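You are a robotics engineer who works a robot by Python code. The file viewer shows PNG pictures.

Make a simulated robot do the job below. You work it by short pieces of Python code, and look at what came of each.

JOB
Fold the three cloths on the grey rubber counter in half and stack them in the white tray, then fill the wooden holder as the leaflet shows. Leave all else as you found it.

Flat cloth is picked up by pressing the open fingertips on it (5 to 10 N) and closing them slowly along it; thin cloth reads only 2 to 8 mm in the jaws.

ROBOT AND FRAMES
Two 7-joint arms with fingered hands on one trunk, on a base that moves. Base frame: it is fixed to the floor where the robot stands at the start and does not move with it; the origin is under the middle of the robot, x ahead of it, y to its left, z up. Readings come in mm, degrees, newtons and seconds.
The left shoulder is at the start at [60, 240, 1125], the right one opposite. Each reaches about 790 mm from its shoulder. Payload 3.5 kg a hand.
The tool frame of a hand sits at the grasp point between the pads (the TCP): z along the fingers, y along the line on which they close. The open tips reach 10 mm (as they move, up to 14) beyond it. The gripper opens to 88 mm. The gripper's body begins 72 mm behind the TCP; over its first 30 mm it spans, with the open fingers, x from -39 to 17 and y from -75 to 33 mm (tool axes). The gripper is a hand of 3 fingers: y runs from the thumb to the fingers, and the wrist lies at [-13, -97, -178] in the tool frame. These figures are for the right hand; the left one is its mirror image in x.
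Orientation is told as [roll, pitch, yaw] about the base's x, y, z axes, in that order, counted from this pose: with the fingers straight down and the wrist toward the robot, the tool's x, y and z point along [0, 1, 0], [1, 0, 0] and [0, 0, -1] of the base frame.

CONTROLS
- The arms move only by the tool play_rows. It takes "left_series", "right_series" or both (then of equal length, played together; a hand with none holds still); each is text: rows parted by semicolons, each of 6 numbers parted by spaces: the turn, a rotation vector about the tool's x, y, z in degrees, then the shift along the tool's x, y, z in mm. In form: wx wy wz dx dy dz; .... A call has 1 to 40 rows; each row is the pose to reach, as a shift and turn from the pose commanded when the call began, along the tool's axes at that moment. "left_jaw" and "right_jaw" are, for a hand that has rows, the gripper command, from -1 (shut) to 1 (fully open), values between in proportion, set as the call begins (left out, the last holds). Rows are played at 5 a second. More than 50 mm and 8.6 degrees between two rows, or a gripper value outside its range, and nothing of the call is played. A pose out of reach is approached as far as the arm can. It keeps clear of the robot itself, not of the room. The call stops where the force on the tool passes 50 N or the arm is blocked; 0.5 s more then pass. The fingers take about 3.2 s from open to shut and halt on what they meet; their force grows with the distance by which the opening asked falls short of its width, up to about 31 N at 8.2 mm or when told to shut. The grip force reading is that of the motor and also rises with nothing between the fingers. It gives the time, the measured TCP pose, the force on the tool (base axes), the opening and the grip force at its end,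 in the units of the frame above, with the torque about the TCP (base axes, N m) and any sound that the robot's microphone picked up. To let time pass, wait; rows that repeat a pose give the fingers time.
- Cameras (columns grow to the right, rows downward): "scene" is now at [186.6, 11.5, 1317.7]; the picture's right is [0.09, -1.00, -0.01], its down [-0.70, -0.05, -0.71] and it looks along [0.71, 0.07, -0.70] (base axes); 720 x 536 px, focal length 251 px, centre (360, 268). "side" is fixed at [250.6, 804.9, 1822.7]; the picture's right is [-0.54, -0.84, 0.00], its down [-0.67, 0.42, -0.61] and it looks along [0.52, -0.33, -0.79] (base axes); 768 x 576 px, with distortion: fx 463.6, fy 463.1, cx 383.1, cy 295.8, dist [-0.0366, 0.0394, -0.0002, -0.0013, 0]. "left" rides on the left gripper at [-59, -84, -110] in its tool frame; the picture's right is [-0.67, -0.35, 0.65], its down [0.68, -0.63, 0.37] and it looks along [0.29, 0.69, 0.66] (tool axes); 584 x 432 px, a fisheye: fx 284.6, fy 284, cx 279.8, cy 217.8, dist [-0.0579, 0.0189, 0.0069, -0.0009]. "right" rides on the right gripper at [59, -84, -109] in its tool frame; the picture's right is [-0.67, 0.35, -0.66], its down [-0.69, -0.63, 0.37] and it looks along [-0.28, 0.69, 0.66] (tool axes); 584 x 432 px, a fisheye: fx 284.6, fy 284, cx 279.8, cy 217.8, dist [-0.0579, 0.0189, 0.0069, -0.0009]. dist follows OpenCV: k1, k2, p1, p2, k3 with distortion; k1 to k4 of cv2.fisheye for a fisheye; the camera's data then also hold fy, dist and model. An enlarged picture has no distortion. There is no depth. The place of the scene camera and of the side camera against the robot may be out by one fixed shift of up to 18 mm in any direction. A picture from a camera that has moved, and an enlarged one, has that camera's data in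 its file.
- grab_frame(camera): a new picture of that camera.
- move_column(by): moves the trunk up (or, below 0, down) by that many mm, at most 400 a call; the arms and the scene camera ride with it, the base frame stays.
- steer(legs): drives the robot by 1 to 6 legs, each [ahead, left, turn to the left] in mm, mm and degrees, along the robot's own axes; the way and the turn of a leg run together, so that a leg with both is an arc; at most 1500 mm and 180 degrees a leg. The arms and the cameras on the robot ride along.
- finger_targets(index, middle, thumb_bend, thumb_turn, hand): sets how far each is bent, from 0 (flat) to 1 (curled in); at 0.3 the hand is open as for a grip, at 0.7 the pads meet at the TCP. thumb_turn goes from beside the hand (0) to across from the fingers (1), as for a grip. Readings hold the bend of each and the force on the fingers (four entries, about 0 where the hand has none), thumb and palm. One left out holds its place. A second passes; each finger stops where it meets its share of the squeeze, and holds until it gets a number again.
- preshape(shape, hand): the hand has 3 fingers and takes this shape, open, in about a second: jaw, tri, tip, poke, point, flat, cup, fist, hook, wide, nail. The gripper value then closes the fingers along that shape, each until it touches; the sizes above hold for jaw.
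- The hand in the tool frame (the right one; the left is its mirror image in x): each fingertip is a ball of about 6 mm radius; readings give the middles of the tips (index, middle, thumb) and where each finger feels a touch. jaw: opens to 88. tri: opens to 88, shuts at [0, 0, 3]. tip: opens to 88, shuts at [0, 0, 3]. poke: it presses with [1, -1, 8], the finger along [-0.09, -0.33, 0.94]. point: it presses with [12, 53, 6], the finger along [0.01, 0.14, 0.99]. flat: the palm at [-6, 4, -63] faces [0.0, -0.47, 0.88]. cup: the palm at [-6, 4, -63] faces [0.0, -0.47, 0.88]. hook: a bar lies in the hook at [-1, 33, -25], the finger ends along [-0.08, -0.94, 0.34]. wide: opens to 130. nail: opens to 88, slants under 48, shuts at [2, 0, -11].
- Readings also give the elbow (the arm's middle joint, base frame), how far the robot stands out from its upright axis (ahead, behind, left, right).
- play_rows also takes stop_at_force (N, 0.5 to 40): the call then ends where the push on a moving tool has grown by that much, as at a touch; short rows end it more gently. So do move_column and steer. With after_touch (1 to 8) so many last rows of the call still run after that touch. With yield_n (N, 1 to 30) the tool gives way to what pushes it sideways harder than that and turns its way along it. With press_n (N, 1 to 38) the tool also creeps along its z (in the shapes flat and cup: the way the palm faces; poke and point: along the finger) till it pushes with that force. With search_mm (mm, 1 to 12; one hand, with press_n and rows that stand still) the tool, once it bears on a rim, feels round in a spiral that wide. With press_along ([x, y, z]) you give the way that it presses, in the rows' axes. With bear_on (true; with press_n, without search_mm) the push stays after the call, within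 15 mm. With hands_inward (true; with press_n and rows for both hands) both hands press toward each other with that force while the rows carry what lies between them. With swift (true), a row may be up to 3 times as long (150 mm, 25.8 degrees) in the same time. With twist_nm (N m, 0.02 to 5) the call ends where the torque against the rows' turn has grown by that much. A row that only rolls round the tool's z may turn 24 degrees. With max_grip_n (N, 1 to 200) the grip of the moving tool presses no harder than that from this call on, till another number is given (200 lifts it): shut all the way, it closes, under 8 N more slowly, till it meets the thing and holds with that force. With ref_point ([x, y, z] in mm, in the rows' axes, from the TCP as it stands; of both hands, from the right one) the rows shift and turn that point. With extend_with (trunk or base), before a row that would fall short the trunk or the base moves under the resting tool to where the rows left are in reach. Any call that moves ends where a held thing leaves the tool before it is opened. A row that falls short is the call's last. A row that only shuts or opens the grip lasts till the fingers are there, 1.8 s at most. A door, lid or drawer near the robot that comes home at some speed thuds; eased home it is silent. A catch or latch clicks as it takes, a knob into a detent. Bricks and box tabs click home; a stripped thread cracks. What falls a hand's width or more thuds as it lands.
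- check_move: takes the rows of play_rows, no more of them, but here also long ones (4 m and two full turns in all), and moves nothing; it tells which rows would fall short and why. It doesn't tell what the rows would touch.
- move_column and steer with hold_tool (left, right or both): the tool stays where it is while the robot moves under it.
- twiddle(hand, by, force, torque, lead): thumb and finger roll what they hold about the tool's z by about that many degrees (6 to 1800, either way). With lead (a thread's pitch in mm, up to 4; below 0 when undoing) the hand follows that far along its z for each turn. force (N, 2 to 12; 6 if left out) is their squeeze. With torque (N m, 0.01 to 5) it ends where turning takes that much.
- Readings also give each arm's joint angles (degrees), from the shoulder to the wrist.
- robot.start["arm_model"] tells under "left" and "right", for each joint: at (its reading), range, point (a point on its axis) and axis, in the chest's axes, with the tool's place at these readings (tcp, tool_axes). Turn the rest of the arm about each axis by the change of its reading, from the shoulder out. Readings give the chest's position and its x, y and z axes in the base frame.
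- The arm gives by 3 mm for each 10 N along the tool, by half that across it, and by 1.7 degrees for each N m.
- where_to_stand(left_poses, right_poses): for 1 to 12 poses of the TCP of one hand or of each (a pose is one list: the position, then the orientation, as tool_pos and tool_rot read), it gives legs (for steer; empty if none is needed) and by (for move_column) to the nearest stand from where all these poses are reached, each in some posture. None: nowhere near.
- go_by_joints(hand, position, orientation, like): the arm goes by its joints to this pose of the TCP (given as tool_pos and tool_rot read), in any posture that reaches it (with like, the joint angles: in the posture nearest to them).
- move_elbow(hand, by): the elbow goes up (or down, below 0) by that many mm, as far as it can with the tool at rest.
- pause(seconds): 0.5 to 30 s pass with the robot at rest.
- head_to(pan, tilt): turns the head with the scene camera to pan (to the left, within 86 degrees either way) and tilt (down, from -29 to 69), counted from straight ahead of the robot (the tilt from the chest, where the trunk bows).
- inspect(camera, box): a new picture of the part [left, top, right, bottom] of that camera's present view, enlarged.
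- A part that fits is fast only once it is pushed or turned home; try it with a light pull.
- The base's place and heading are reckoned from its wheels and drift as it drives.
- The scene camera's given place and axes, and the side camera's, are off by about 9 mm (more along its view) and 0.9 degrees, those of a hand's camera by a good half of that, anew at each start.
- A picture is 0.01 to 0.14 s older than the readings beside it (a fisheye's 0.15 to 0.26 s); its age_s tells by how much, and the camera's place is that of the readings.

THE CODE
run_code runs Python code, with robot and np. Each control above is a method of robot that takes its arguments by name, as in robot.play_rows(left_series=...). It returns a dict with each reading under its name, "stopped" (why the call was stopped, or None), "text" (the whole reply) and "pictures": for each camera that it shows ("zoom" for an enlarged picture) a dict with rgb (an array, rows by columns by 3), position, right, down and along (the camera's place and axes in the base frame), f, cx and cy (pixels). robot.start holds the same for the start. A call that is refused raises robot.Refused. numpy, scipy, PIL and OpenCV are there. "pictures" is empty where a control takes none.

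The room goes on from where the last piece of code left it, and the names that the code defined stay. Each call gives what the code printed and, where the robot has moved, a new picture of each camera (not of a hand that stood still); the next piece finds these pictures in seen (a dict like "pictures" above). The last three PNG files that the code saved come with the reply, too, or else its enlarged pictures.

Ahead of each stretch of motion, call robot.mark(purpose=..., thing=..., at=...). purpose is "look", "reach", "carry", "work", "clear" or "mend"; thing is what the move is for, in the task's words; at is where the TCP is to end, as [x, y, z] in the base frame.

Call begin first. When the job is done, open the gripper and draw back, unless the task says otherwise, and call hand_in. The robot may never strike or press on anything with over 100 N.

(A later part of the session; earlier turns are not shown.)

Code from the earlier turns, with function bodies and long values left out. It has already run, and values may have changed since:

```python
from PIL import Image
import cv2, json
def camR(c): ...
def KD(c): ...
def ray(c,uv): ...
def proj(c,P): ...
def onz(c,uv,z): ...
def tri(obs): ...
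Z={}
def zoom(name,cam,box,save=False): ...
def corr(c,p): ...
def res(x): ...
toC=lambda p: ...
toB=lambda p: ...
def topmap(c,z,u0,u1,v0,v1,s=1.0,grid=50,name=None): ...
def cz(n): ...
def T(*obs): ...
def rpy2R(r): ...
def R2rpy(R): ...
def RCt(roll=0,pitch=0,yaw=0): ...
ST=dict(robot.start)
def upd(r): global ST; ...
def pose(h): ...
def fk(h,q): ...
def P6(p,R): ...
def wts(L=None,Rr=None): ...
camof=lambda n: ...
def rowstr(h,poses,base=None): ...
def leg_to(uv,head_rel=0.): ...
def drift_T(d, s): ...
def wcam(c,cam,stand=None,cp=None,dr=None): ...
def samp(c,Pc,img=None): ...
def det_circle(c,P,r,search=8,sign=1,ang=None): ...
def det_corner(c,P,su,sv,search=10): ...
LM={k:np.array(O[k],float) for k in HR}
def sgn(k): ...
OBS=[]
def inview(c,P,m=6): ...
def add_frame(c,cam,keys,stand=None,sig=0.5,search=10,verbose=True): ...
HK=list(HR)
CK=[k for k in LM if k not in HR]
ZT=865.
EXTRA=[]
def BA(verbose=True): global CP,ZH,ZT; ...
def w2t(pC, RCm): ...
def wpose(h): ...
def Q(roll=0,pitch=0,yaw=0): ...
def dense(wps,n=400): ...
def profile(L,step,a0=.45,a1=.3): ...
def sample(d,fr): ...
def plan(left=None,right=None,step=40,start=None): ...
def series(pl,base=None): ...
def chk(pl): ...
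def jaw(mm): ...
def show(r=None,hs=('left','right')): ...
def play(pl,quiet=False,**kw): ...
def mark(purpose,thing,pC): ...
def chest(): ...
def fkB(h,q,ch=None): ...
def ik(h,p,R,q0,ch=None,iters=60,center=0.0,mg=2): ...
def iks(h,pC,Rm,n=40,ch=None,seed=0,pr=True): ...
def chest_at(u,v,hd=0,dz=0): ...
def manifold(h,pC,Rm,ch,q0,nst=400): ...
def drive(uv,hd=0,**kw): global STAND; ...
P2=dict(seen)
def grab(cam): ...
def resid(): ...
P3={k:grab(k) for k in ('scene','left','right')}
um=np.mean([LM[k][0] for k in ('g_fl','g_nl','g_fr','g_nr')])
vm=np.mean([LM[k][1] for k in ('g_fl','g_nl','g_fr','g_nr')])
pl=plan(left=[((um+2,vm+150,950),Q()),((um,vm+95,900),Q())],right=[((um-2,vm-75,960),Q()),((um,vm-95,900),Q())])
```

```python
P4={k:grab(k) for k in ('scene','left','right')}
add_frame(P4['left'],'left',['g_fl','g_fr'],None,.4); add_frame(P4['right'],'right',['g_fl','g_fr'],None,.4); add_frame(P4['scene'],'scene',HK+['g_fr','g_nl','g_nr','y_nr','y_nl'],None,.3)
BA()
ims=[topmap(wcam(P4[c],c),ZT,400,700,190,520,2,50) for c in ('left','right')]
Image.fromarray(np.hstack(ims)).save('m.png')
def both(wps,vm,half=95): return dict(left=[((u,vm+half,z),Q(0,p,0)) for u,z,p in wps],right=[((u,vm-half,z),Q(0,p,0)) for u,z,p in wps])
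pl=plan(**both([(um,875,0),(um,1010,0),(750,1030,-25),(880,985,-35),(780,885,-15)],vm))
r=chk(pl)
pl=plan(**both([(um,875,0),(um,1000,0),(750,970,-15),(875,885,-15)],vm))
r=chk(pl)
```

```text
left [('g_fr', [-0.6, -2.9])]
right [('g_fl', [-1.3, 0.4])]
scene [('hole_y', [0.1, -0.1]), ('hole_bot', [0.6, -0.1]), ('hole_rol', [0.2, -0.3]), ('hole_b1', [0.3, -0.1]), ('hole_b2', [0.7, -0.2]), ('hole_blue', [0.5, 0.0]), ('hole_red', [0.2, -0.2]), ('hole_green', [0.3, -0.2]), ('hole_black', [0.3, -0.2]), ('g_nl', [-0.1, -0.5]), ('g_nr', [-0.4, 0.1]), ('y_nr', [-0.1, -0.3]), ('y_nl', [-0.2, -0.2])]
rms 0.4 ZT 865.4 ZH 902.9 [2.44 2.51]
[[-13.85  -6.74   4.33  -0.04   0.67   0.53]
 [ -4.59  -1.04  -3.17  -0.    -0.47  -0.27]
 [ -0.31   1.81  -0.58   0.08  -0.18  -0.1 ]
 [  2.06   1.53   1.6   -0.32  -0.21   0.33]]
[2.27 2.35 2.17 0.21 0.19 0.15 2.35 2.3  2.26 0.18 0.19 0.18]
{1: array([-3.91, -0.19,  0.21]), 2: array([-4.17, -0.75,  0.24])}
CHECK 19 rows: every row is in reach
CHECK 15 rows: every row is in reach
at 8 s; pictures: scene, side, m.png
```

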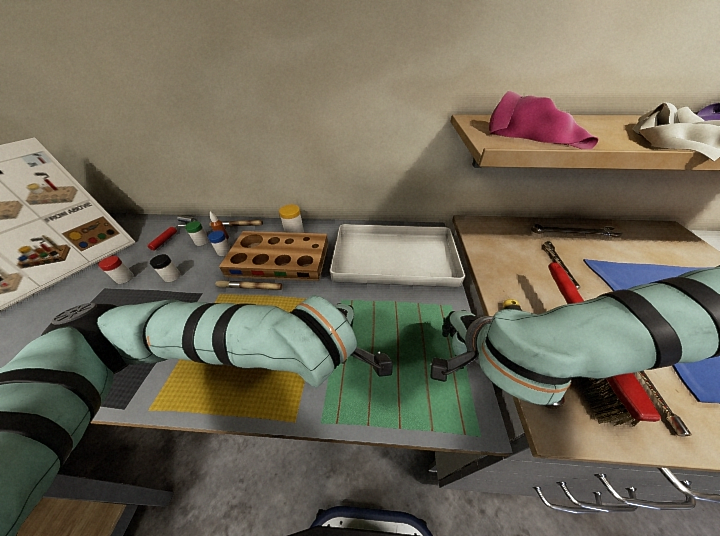

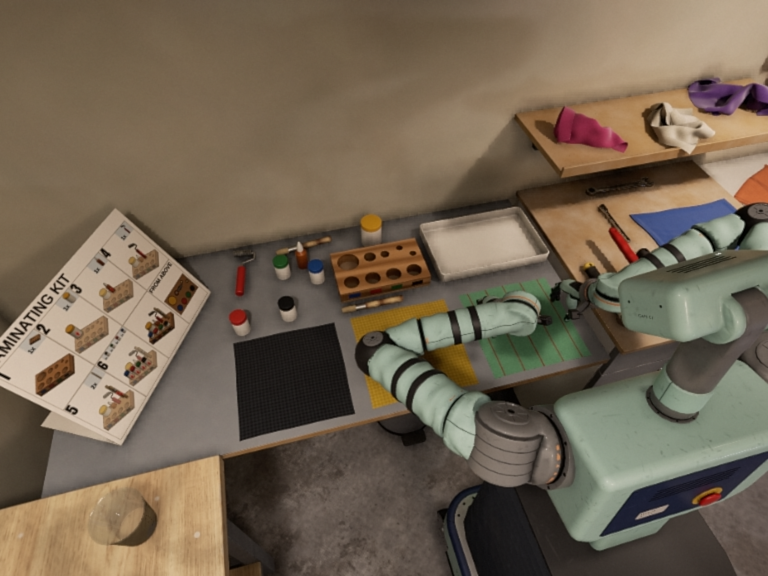

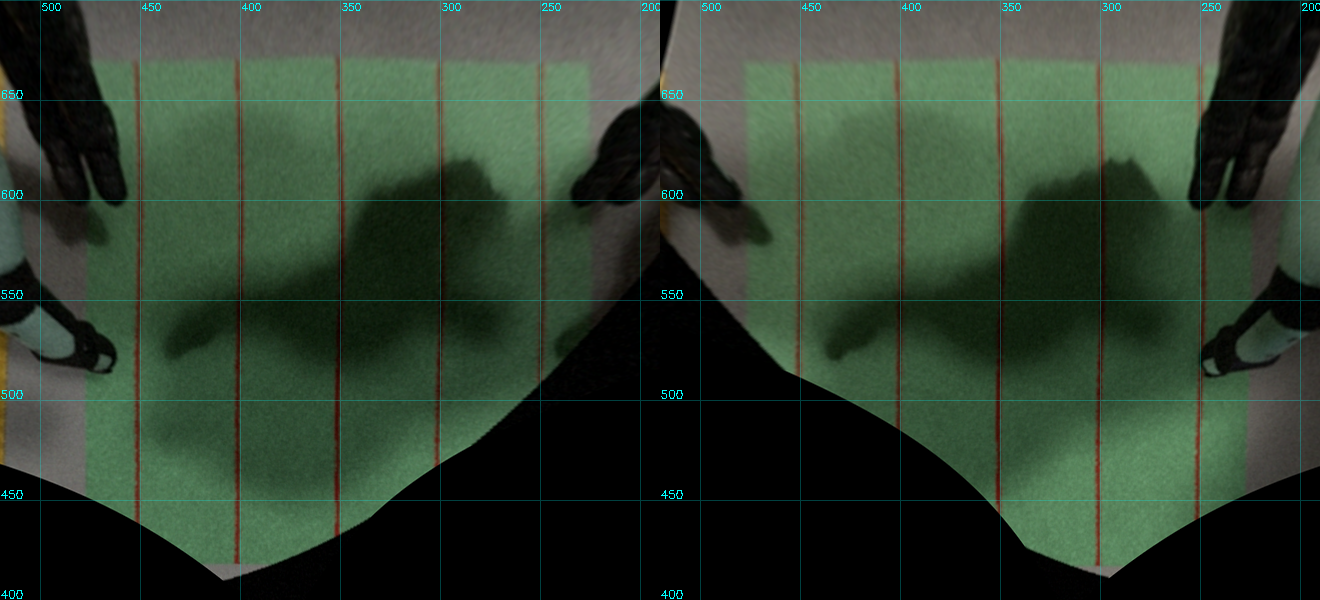

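```python
um=544.; vm=352.
def still(n): return '; '.join(['0 0 0 0 0 0']*n)
mark('reach','green cloth',(um,vm,874))
r=play(plan(**both([(um,880,0)],vm),step=12))
r=upd(robot.play_rows(left_series=still(5),right_series=still(5),press_n=7)); show(r)
```

```text
stopped: None ["left joints allow a turn about the tool's z of: [330.0, -20.0]", "right joints allow a turn about the tool's z of: [310.0, -180.0]"]
left C [543.6 447.2 880.7] rpy [-0.  -0.3  0. ] F [0.5 0.6 0.6] w 49.7 g 0.1 elb [ 448.  745. 1021.] q [65.0, 42.2, -63.2, 130.1, 76.4, -126.2, 132.9]
    tips [[-5.0, 31.6, 2.6], [9.0, 30.8, 3.7], [1.2, -32.3, 2.9]] ff [0.0, 0.0, 0.1, 0.0, 0.0, 0.0]
right C [544.1 257.6 880.5] rpy [ 0.1 -0.2 -0.2] F [-0.3 -1.3 -2.6] w 52.4 g 0.0 elb [ 460.   -4. 1202.] q [102.9, 56.5, -106.4, 135.0, -164.4, 86.9, -89.8]
    tips [[4.9, 30.4, 4.2], [-8.7, 30.8, 3.3], [0.5, -32.1, 3.7]] ff [0.1, 0.0, 0.1, 0.1, 0.0, 0.0]
base [123.7 381.3] -0.2 chest [ 144.  377. 1132.] t 8.6
stopped: None ["left joints allow a turn about the tool's z of: [330.0, -20.0]", "right joints allow a turn about the tool's z of: [310.0, 0.0]"]
left C [543.1 447.5 871.5] rpy [-0.1 -0.3  0. ] F [1.1 0.6 1.1] w 49.7 g 0.0 elb [ 444.  746. 1015.] q [63.7, 42.0, -63.9, 129.4, 73.8, -124.7, 131.6]
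    tips [[-5.0, 31.6, 2.6], [9.0, 30.8, 3.7], [1.2, -32.3, 2.9]] ff [0.0, 0.0, 0.0, 0.0, 0.0, 0.1]
right C [544.7 258.  870.5] rpy [ 0.2 -0.4 -0.2] F [ 3.8 -0.7  9.7] w 45.1 g 5.1 elb [ 465.   10. 1213.] q [106.3, 54.1, -112.4, 133.9, -164.7, 82.9, -83.9]
    tips [[4.5, 28.8, 3.1], [-9.1, 28.9, 3.0], [-0.3, -27.4, 3.7]] ff [0.1, 0.1, 0.0, 0.0, 0.1, 0.0]
base [123.7 381.3] -0.2 chest [ 142.  378. 1132.] t 10.1
at 10 s; pictures: scene, right, left, side
```

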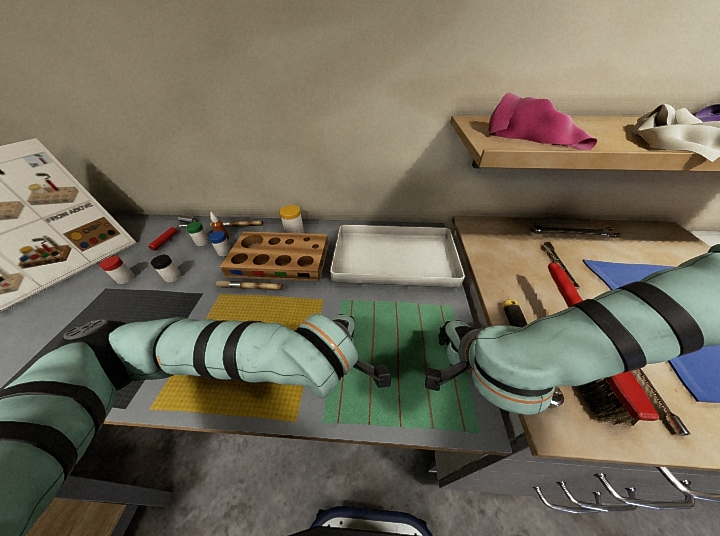

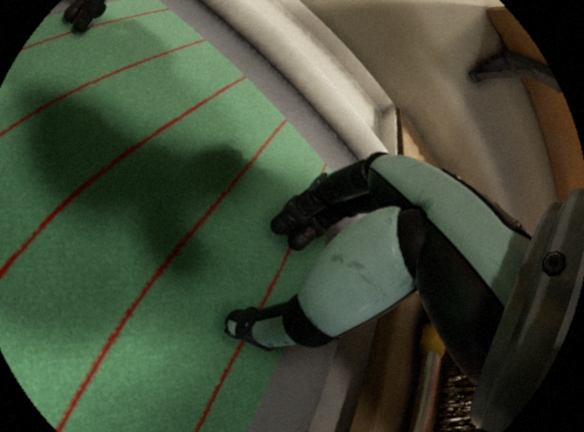

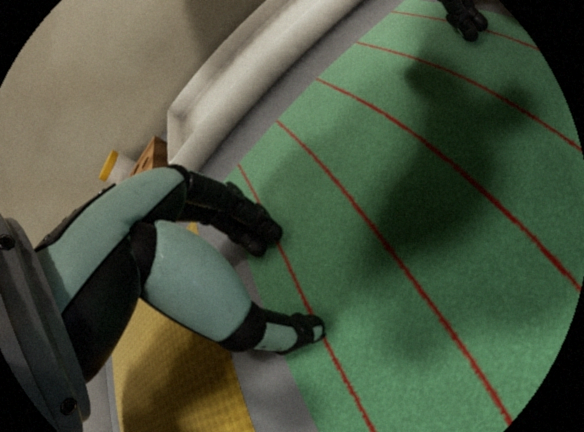

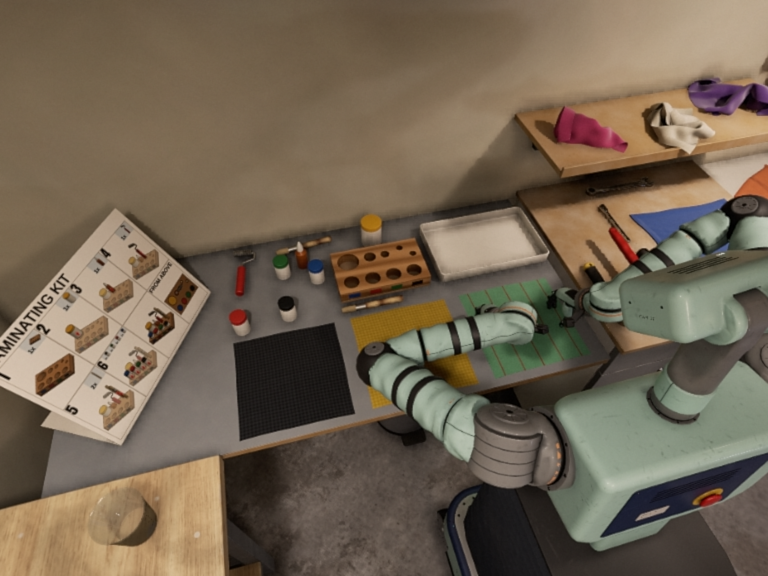

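```python
r=upd(robot.play_rows(left_series=still(4),right_series=still(4),press_n=7)); show(r)
if min(ST['left_wrist_force'][2],ST['right_wrist_force'][2])>4:
    mark('work','green cloth',(um,vm,871))
    r=upd(robot.play_rows(left_series=still(11),right_series=still(11),press_n=7,left_jaw=-1,right_jaw=-1)); show(r)
```

```text
stopped: None ["left joints allow a turn about the tool's z of: [330.0, -20.0]", "right joints allow a turn about the tool's z of: [310.0, 0.0]"]
left C [543.1 447.8 870. ] rpy [-0.1 -0.2  0. ] F [-0.3  1.3  7.6] w 50.0 g 0.0 elb [ 442.  747. 1015.] q [62.9, 41.8, -64.1, 128.8, 72.6, -123.6, 130.7]
    tips [[-5.0, 31.6, 2.6], [9.0, 30.8, 3.7], [1.2, -32.3, 2.9]] ff [0.1, 0.1, 0.0, 0.0, 0.0, 0.0]
right C [544.6 258.3 870.4] rpy [ 0.1 -0.4 -0.1] F [ 4.5 -0.8  7.2] w 41.3 g 0.9 elb [ 466.   20. 1225.] q [108.7, 52.5, -115.8, 133.3, -164.3, 80.4, -80.4]
    tips [[4.6, 26.1, 2.6], [-9.6, 27.5, 2.8], [-1.0, -26.7, 1.9]] ff [0.0, 0.0, 0.0, 0.0, 0.0, 0.0]
base [123.7 381.3] -0.2 chest [ 141.  378. 1135.] t 11.4
stopped: None ["left joints allow a turn about the tool's z of: [330.0, -20.0]", "right joints allow a turn about the tool's z of: [310.0, 0.0]"]
left C [542.7 446.5 869.4] rpy [-0.2 -0.4  0. ] F [-0.7 -1.1  8.1] w 1.1 g 31.4 elb [ 441.  746. 1014.] q [62.7, 41.7, -64.2, 128.8, 72.0, -123.3, 130.5]
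    tips [[-4.3, 7.1, 2.4], [9.1, -4.9, 1.7], [-4.4, -4.7, -1.2]] ff [0.0, 0.1, 0.1, 0.0, 0.0, 0.0]
right C [543.8 257.1 870.5] rpy [ 0.2 -0.4 -0.2] F [ 3.4 -2.   8.1] w 2.2 g 30.6 elb [ 465.   19. 1225.] q [108.6, 52.7, -115.8, 133.4, -164.4, 80.4, -80.4]
    tips [[6.1, 8.7, 3.2], [-9.6, 3.0, 2.4], [1.4, 1.6, -1.5]] ff [0.1, 0.0, 0.1, 0.1, 0.1, 0.0]
base [123.6 381.2] -0.2 chest [ 140.  377. 1135.] t 15.7
at 16 s; pictures: scene, right, left, side
```

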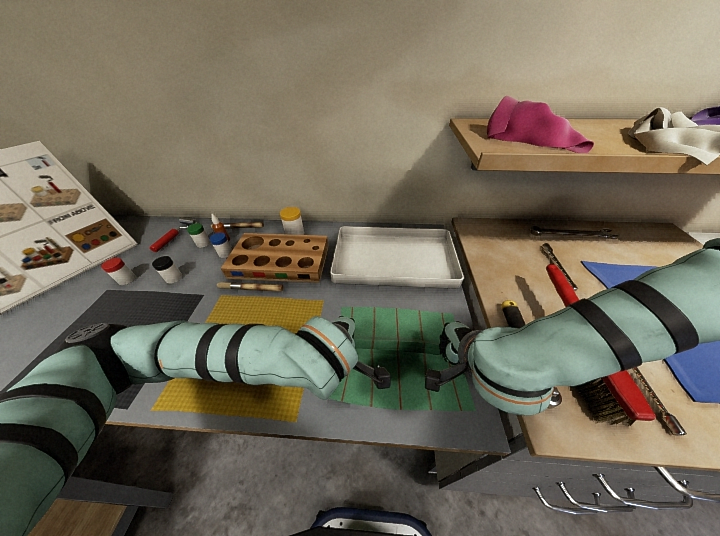

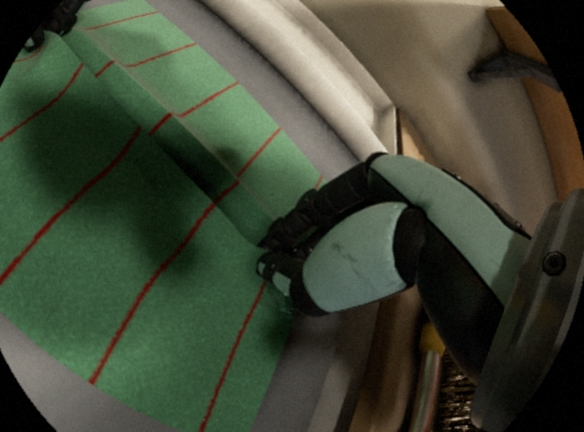

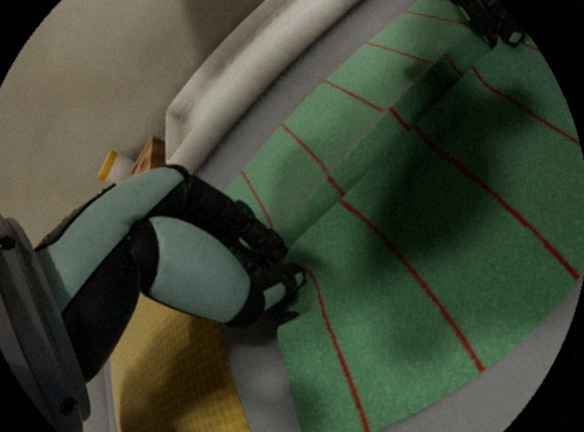

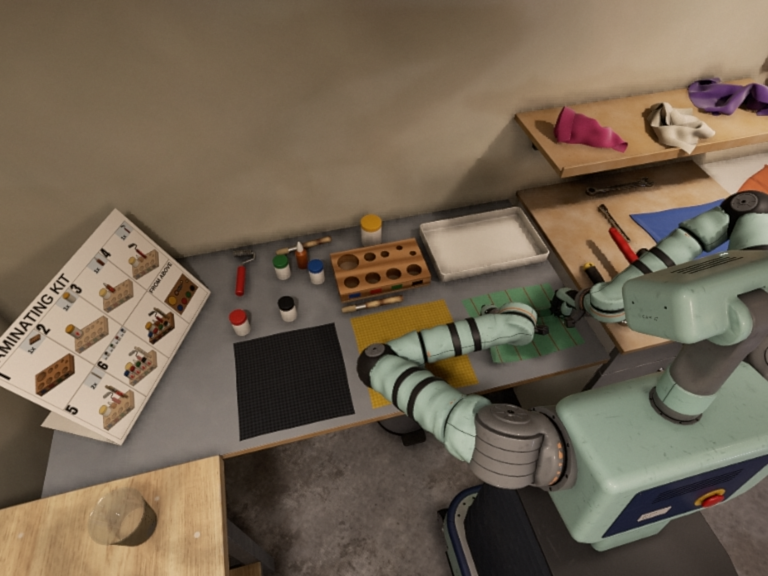

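```python
P5=dict(seen)
ims=[topmap(wcam(P5[c],c),862,400,700,190,520,2,50) for c in ('left','right')]
Image.fromarray(np.hstack(ims)).save('m.png')
mark('work','green cloth',(um+5,vm,995))
r=play(plan(**both([(um,900,0),(um+3,995,0)],vm),step=22))
```

```text
stopped: None ["left joints allow a turn about the tool's z of: [150.0, -80.0]", "right joints allow a turn about the tool's z of: [300.0, -50.0]"]
left C [547.9 447.1 991.7] rpy [0.3 0.4 0. ] F [ 0.4 -0.3  0.1] w 0.3 g 31.0 elb [ 475.  740. 1119.] q [83.4, 47.3, -57.4, 131.3, 104.0, -132.5, 140.4]
    tips [[-5.2, 8.2, 3.4], [8.2, -10.1, -2.3], [-6.7, -2.6, -0.9]] ff [0.1, 0.0, 0.0, 0.0, 0.1, 0.1]
right C [547.8 257.5 992. ] rpy [ 0.   0.4 -0.1] F [ 2.5  0.1 -1. ] w 1.9 g 30.5 elb [ 414.   -9. 1300.] q [125.7, 64.1, -107.3, 136.6, -137.6, 79.0, -96.2]
    tips [[6.1, 8.7, 3.2], [-9.6, 3.0, 2.4], [1.4, 1.6, -1.5]] ff [0.0, 0.1, 0.0, 0.1, 0.0, 0.1]
base [123.7 381.3] -0.2 chest [ 144.  377. 1131.] t 17.9
at 18 s; pictures: scene, right, left, side, m.png
```

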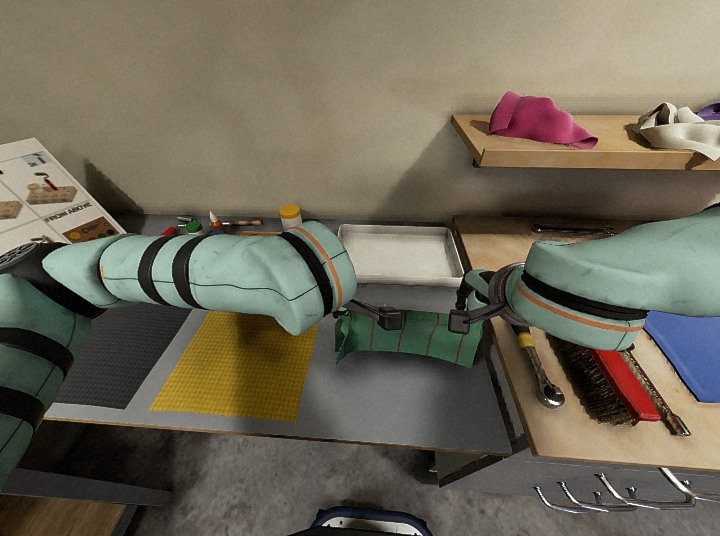

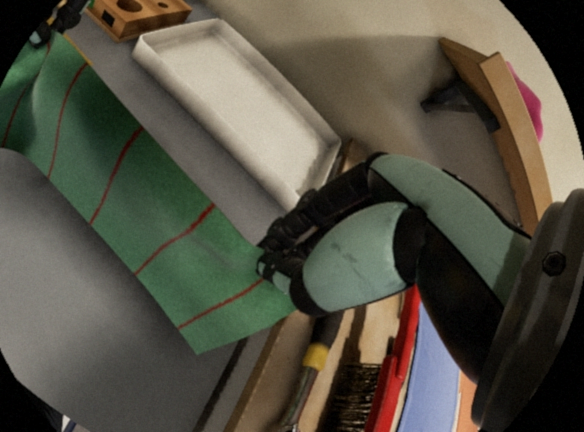

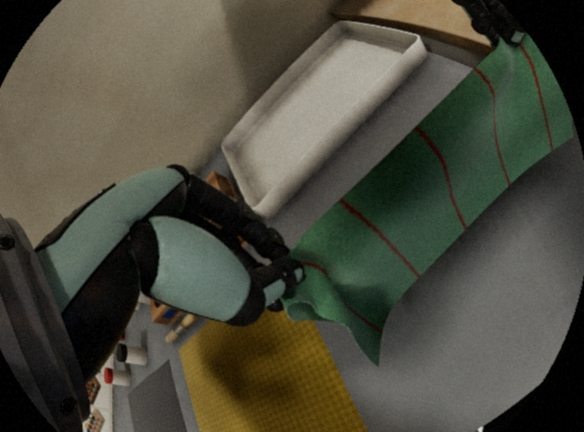

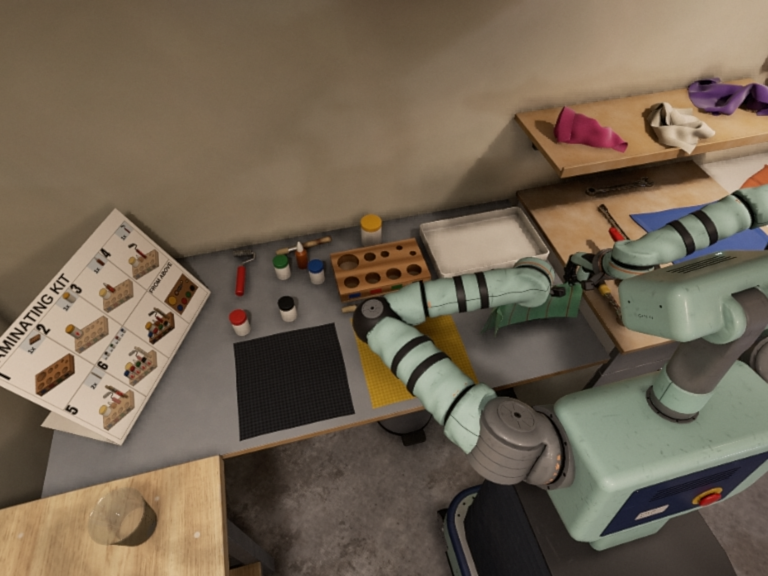

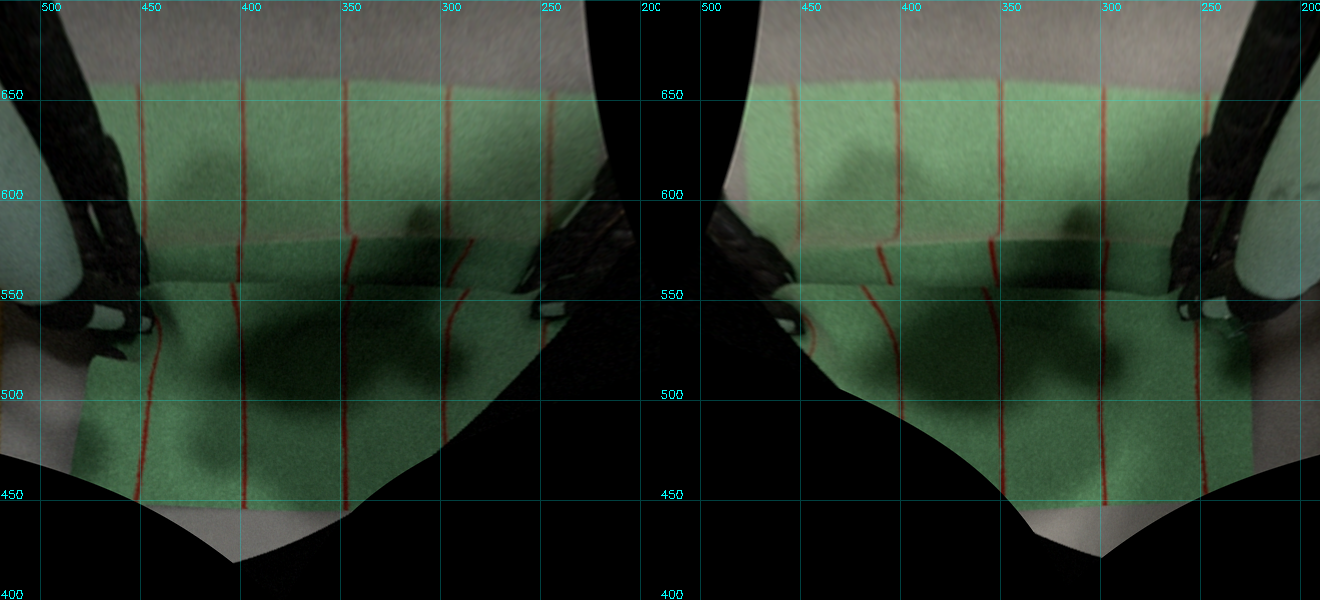

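```python
zoom('sd_a','side',[475,255,605,353]); zoom('sc_a','scene',[315,270,505,400])
im=np.hstack([cv2.resize(seen['left']['rgb'][150:400,230:480],None,fx=2.6,fy=2.6,interpolation=cv2.INTER_CUBIC),cv2.resize(seen['right']['rgb'][0:250,0:250],None,fx=2.6,fy=2.6,interpolation=cv2.INTER_CUBIC)])
Image.fromarray(np.clip((im/255.)**.6*255,0,255).astype(np.uint8)).save('h.png')
Image.fromarray(Z['sd_a']['rgb']).save('a.png');Image.fromarray(Z['sc_a']['rgb']).save('b.png')
Lw=wcam(seen['left'],'left');Rw=wcam(seen['right'],'right');Sw=wcam(seen['scene'],'scene')
for nm,ob in [('near-left corner',[(Lw,(378,366)),(Sw,(336,365))]),('mid bottom',[(Lw,(467,229)),(Rw,(90,223))]),('2',[(Lw,(420,277)),(Rw,(48,177))]),('4',[(Lw,(511,184)),(Rw,(133,275))]),('5',[(Lw,(553,150)),(Rw,(179,328))]),('mid top',[(Lw,(417,129)),(Rw,(141,128))])]:
    P,e=tri(ob); print(nm,toC(P).round(0),e)
```

```text
near-left corner [487. 457. 926.] [0.1, 0.1]
mid bottom [529. 354. 899.] [1.3, 1.3]
2 [527. 404. 902.] [1.1, 1.1]
4 [524. 305. 903.] [0.2, 0.2]
5 [514. 255. 900.] [1.1, 1.1]
mid top [547. 351. 999.] [0.3, 0.3]
at 19 s; pictures: h.png, a.png, b.png
```

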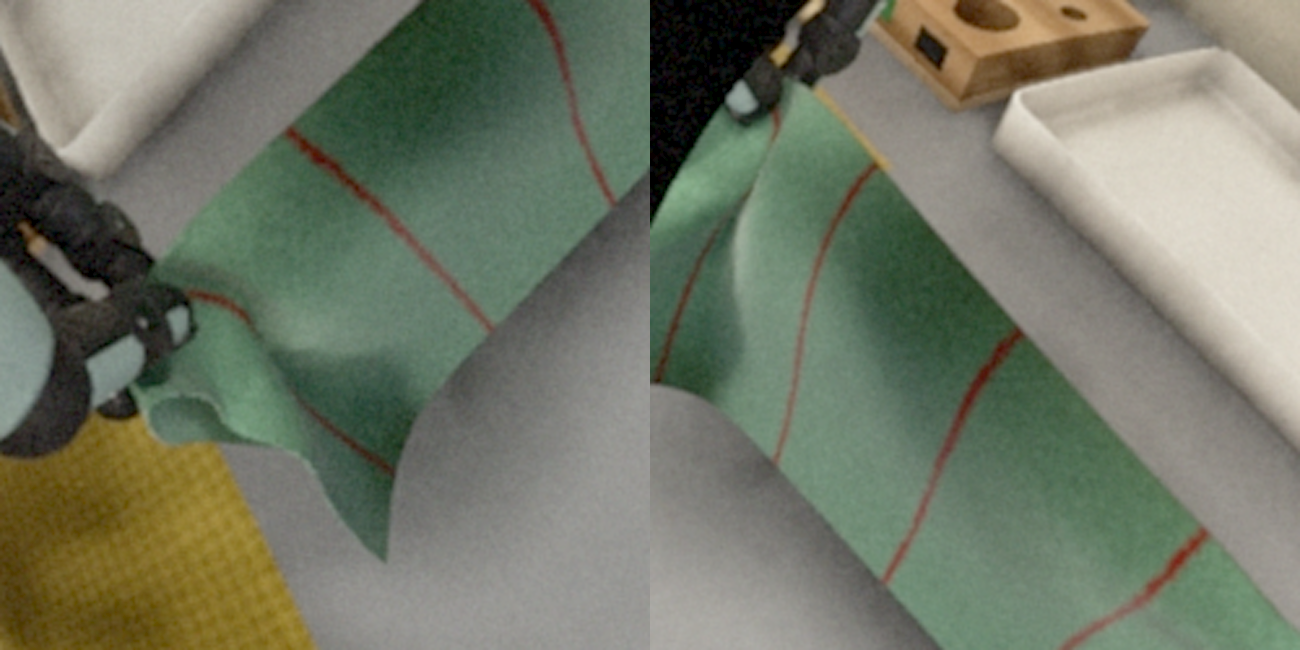

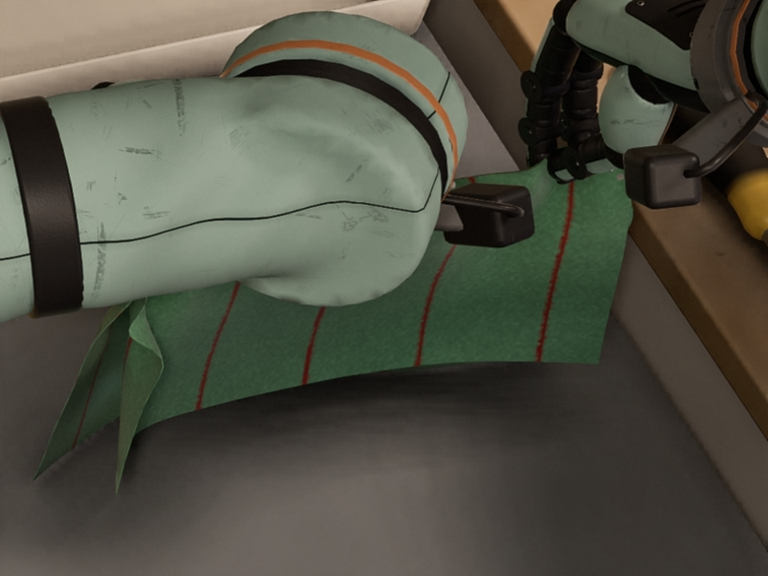

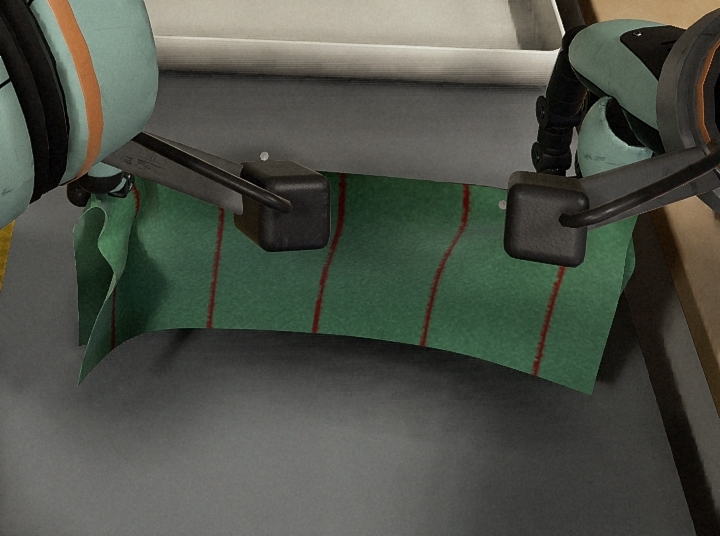

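```python
print('far-left corner',toC(tri([(wcam(Z['sd_a'],'side'),(35,480)),(wcam(Z['sc_a'],'scene'),(80,345))])[0]))
def zcon(cp,dr,L,zt,zh): return (zt-862.)/1.0
EXTRA[:]=[zcon]; BA()
ims=[topmap(wcam(P4['scene'],'scene'),897,690,950,170,540,1.8,25),topmap(wcam(Z['sd2'],'side'),897,690,950,170,540,1.8,25),topmap(wcam(seen['right'],'right'),897,690,950,170,540,1.8,25),topmap(wcam(seen['left'],'left'),897,690,950,170,540,1.8,25)]
Image.fromarray(np.vstack([np.hstack(ims[:2]),np.hstack(ims[2:])])).save('m.png')
show()
```

```text
far-left corner [531.97 467.5  867.78]
rms 0.4 ZT 862.5 ZH 900.0 [0.97 1.13]
[[-13.41  -5.15   5.6   -0.05   0.63   0.51]
 [ -5.07   0.11  -3.11  -0.02  -0.5   -0.3 ]
 [  0.94   2.82   0.87   0.03  -0.16  -0.11]
 [  0.74   2.57   3.28  -0.3   -0.24   0.3 ]]
[2.1  2.3  1.92 0.2  0.19 0.15 2.08 2.26 2.   0.18 0.19 0.18]
{1: array([-3.57,  0.49,  0.21]), 2: array([-3.87, -0.21,  0.24])}
left C [548.  447.7 991.7] rpy [0.3 0.4 0. ] F [ 0.4 -0.3  0.1] w 0.3 g 31.0 elb [ 475.  740. 1119.] q [83.4, 47.3, -57.4, 131.3, 104.0, -132.5, 140.4]
    tips [[-5.2, 8.2, 3.4], [8.2, -10.1, -2.3], [-6.7, -2.6, -0.9]] ff [0.1, 0.0, 0.0, 0.0, 0.1, 0.1]
right C [547.9 258.1 992. ] rpy [ 0.   0.4 -0.1] F [ 2.5  0.1 -1. ] w 1.9 g 30.5 elb [ 414.   -9. 1300.] q [125.7, 64.1, -107.3, 136.6, -137.6, 79.0, -96.2]
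    tips [[6.1, 8.7, 3.2], [-9.6, 3.0, 2.4], [1.4, 1.6, -1.5]] ff [0.0, 0.1, 0.0, 0.1, 0.0, 0.1]
base [123.7 381.3] -0.2 chest [ 144.  377. 1131.] t 17.9
at 19 s; pictures: m.png
```

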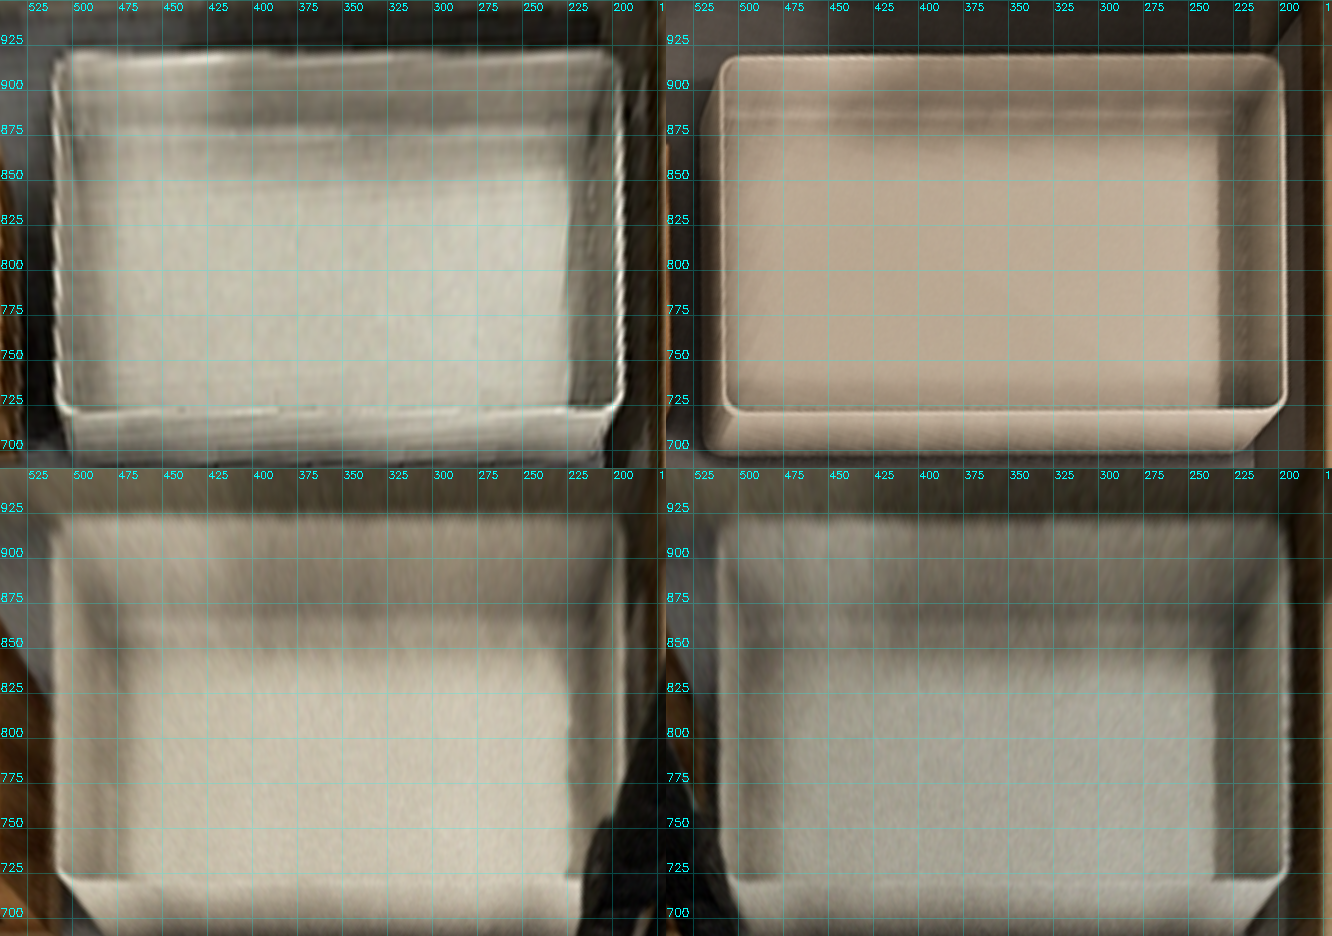

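```python
vt=353.
wp=[(640,1000,-8),(735,985,-18),(795,950,-20),(840,915,-18),(868,886,-14)]
pl=plan(**both(wp,vt,95.5),step=24); r=chk(pl)
if 'every row' in r['text']:
    mark('carry','green cloth',(868,vt,886))
    r=play(pl)
```

```text
CHECK 17 rows: every row is in reach
stopped: None ["left joints allow a turn about the tool's z of: [30.0, -30.0]", "right joints allow a turn about the tool's z of: [40.0, -20.0]"]
left C [868.8 448.2 887.2] rpy [ -0.  -14.3   0. ] F [0.6 1.2 1.4] w 0.0 g 30.6 elb [ 493.  621. 1055.] q [80.0, 21.4, -56.2, 48.8, 44.7, -60.8, 69.9]
    tips [[-5.2, 8.2, 3.4], [8.6, -10.4, -2.0], [-7.6, -2.0, -0.9]] ff [0.1, 0.0, 0.0, 0.0, 0.1, 0.1]
right C [868.5 257.8 886.8] rpy [ -0.2 -14.3   0.2] F [ 2.3 -0.3 -0.7] w 0.8 g 31.2 elb [ 502.  104. 1145.] q [98.2, 32.4, -105.3, 55.5, -135.0, 40.7, -113.8]
    tips [[5.6, 8.5, 3.2], [-11.4, 2.5, 1.9], [1.4, 1.6, -1.5]] ff [0.1, 0.0, 0.0, 0.0, 0.1, 0.0]
base [123.7 381.3] -0.2 chest [ 146.  377. 1131.] t 23.1
at 23 s; pictures: scene, right, left, side
```

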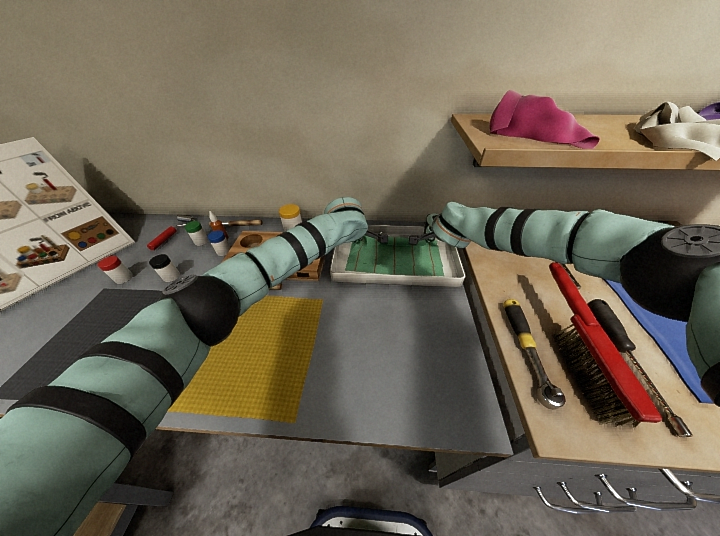

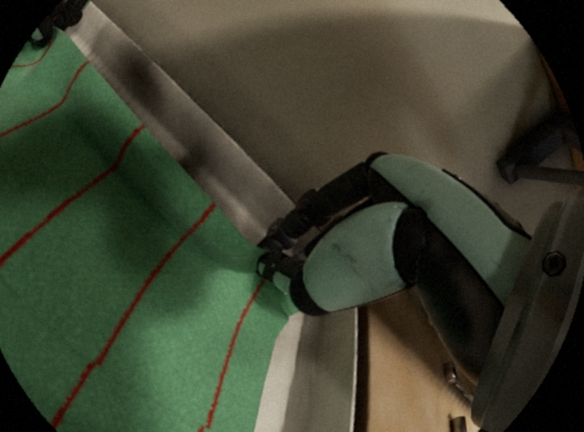

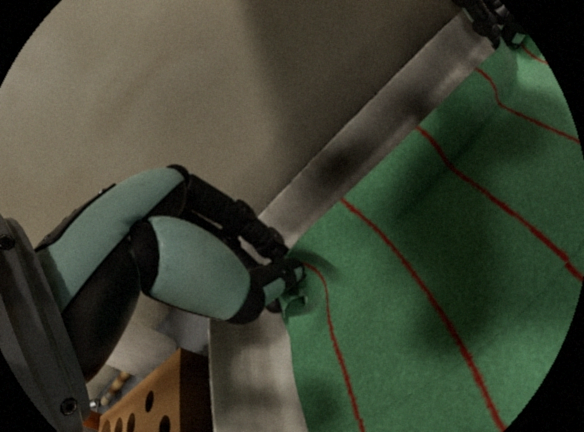

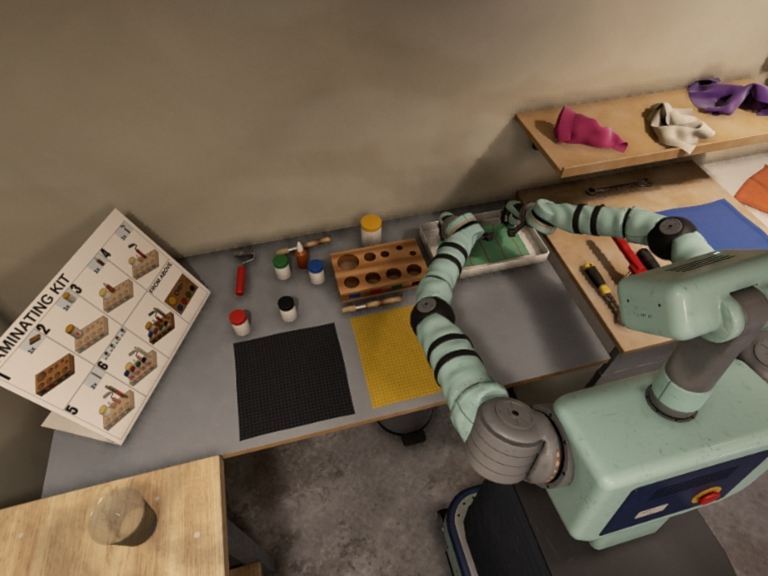

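```python
zoom('sd_a','side',[440,195,560,285]); zoom('sc_a','scene',[325,200,475,310])
ims=[topmap(wcam(seen[c],c),867,700,930,190,520,2,25) for c in ('left','right')]
Image.fromarray(np.hstack(ims)).save('m.png');Image.fromarray(Z['sd_a']['rgb']).save('a.png');Image.fromarray(Z['sc_a']['rgb']).save('b.png')
```

```text
at 23 s; pictures: m.png, a.png, b.png
```

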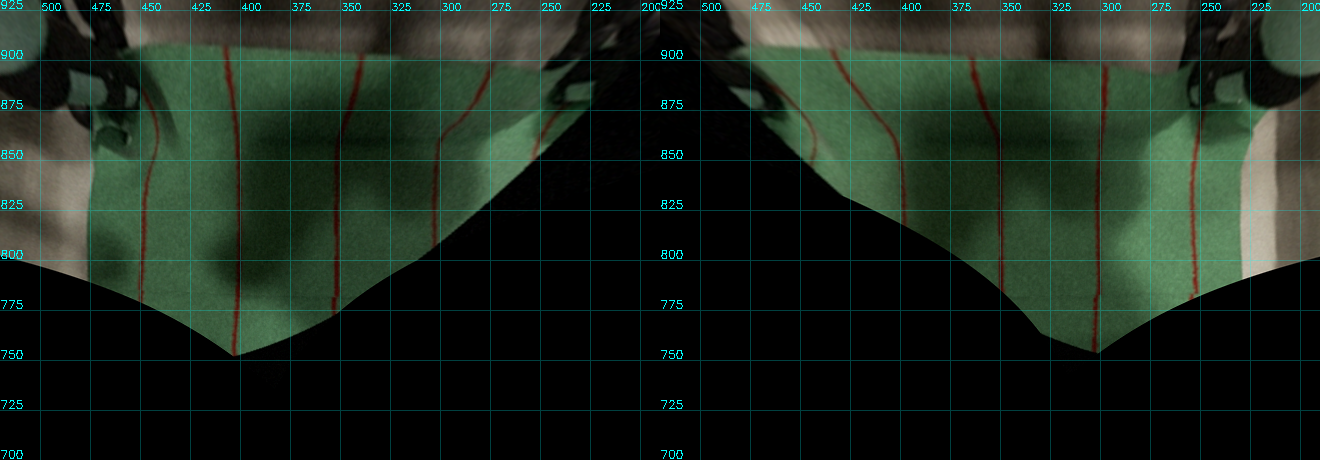

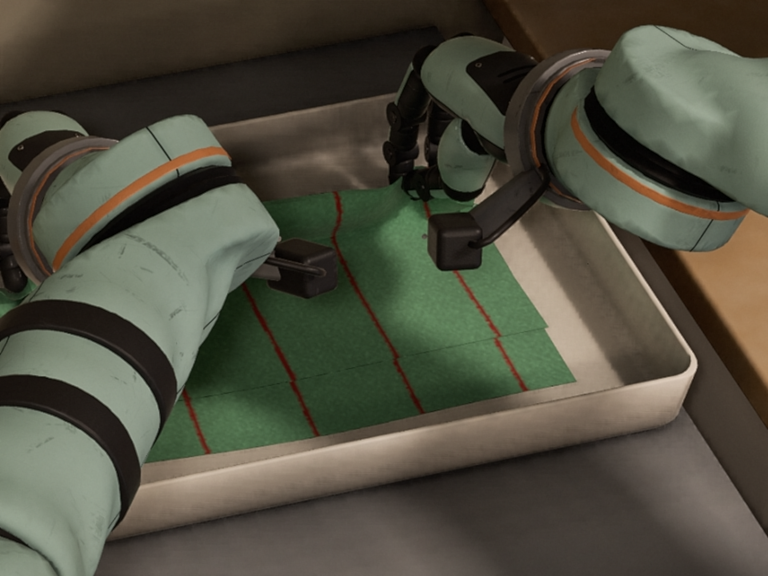

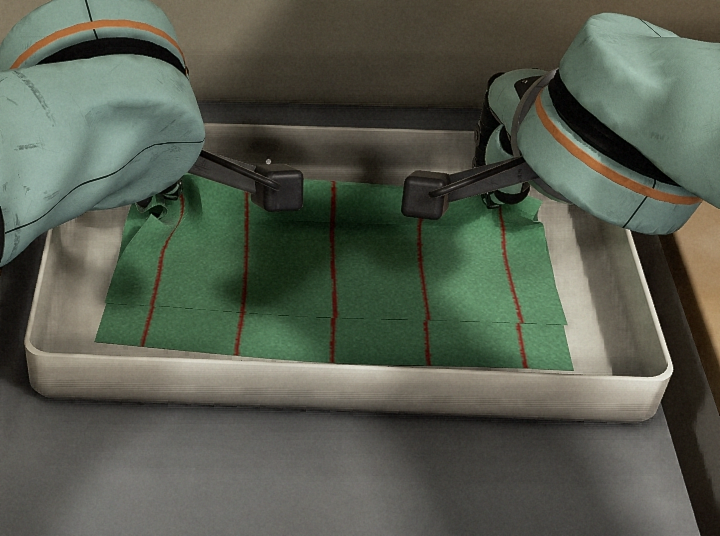

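```python
wp=[(835,918,-14),(795,957,-12),(762,970,-8)]
pl=plan(**both(wp,vt,95.5),step=20); r=chk(pl)
if 'every row' in r['text']:
    mark('work','green cloth',(762,vt,970))
    r=play(pl)
    zoom('sd_a','side',[440,195,560,285]); zoom('sc_a','scene',[325,200,475,310])
```

```text
CHECK 9 rows: every row is in reach
stopped: None ["left joints allow a turn about the tool's z of: [110.0, -70.0]", "right joints allow a turn about the tool's z of: [100.0, -30.0]"]
left C [761.8 448.5 970.2] rpy [-0.2 -7.9 -0.1] F [-0.3  0.5  0.8] w 0.0 g 30.8 elb [ 486.  694. 1073.] q [78.3, 35.5, -51.2, 87.4, 65.6, -97.6, 89.7]
    tips [[-5.2, 8.2, 3.4], [8.6, -10.4, -2.0], [-7.6, -2.0, -0.9]] ff [0.0, 0.1, 0.0, 0.1, 0.1, 0.0]
right C [761.5 257.5 970.3] rpy [-0.2 -7.7 -0.3] F [ 2.7  0.  -2.4] w 0.0 g 31.5 elb [ 469.   41. 1245.] q [113.7, 49.9, -107.9, 91.9, -134.1, 58.3, -110.8]
    tips [[7.0, 8.4, 4.1], [-8.6, 3.7, 3.4], [2.7, 1.9, -1.3]] ff [0.1, 0.0, 0.1, 0.0, 0.1, 0.0]
base [123.7 381.3] -0.2 chest [ 145.  377. 1131.] t 25.9
at 26 s; pictures: scene, right, left, side, 083_zoom.png, 084_zoom.png
```

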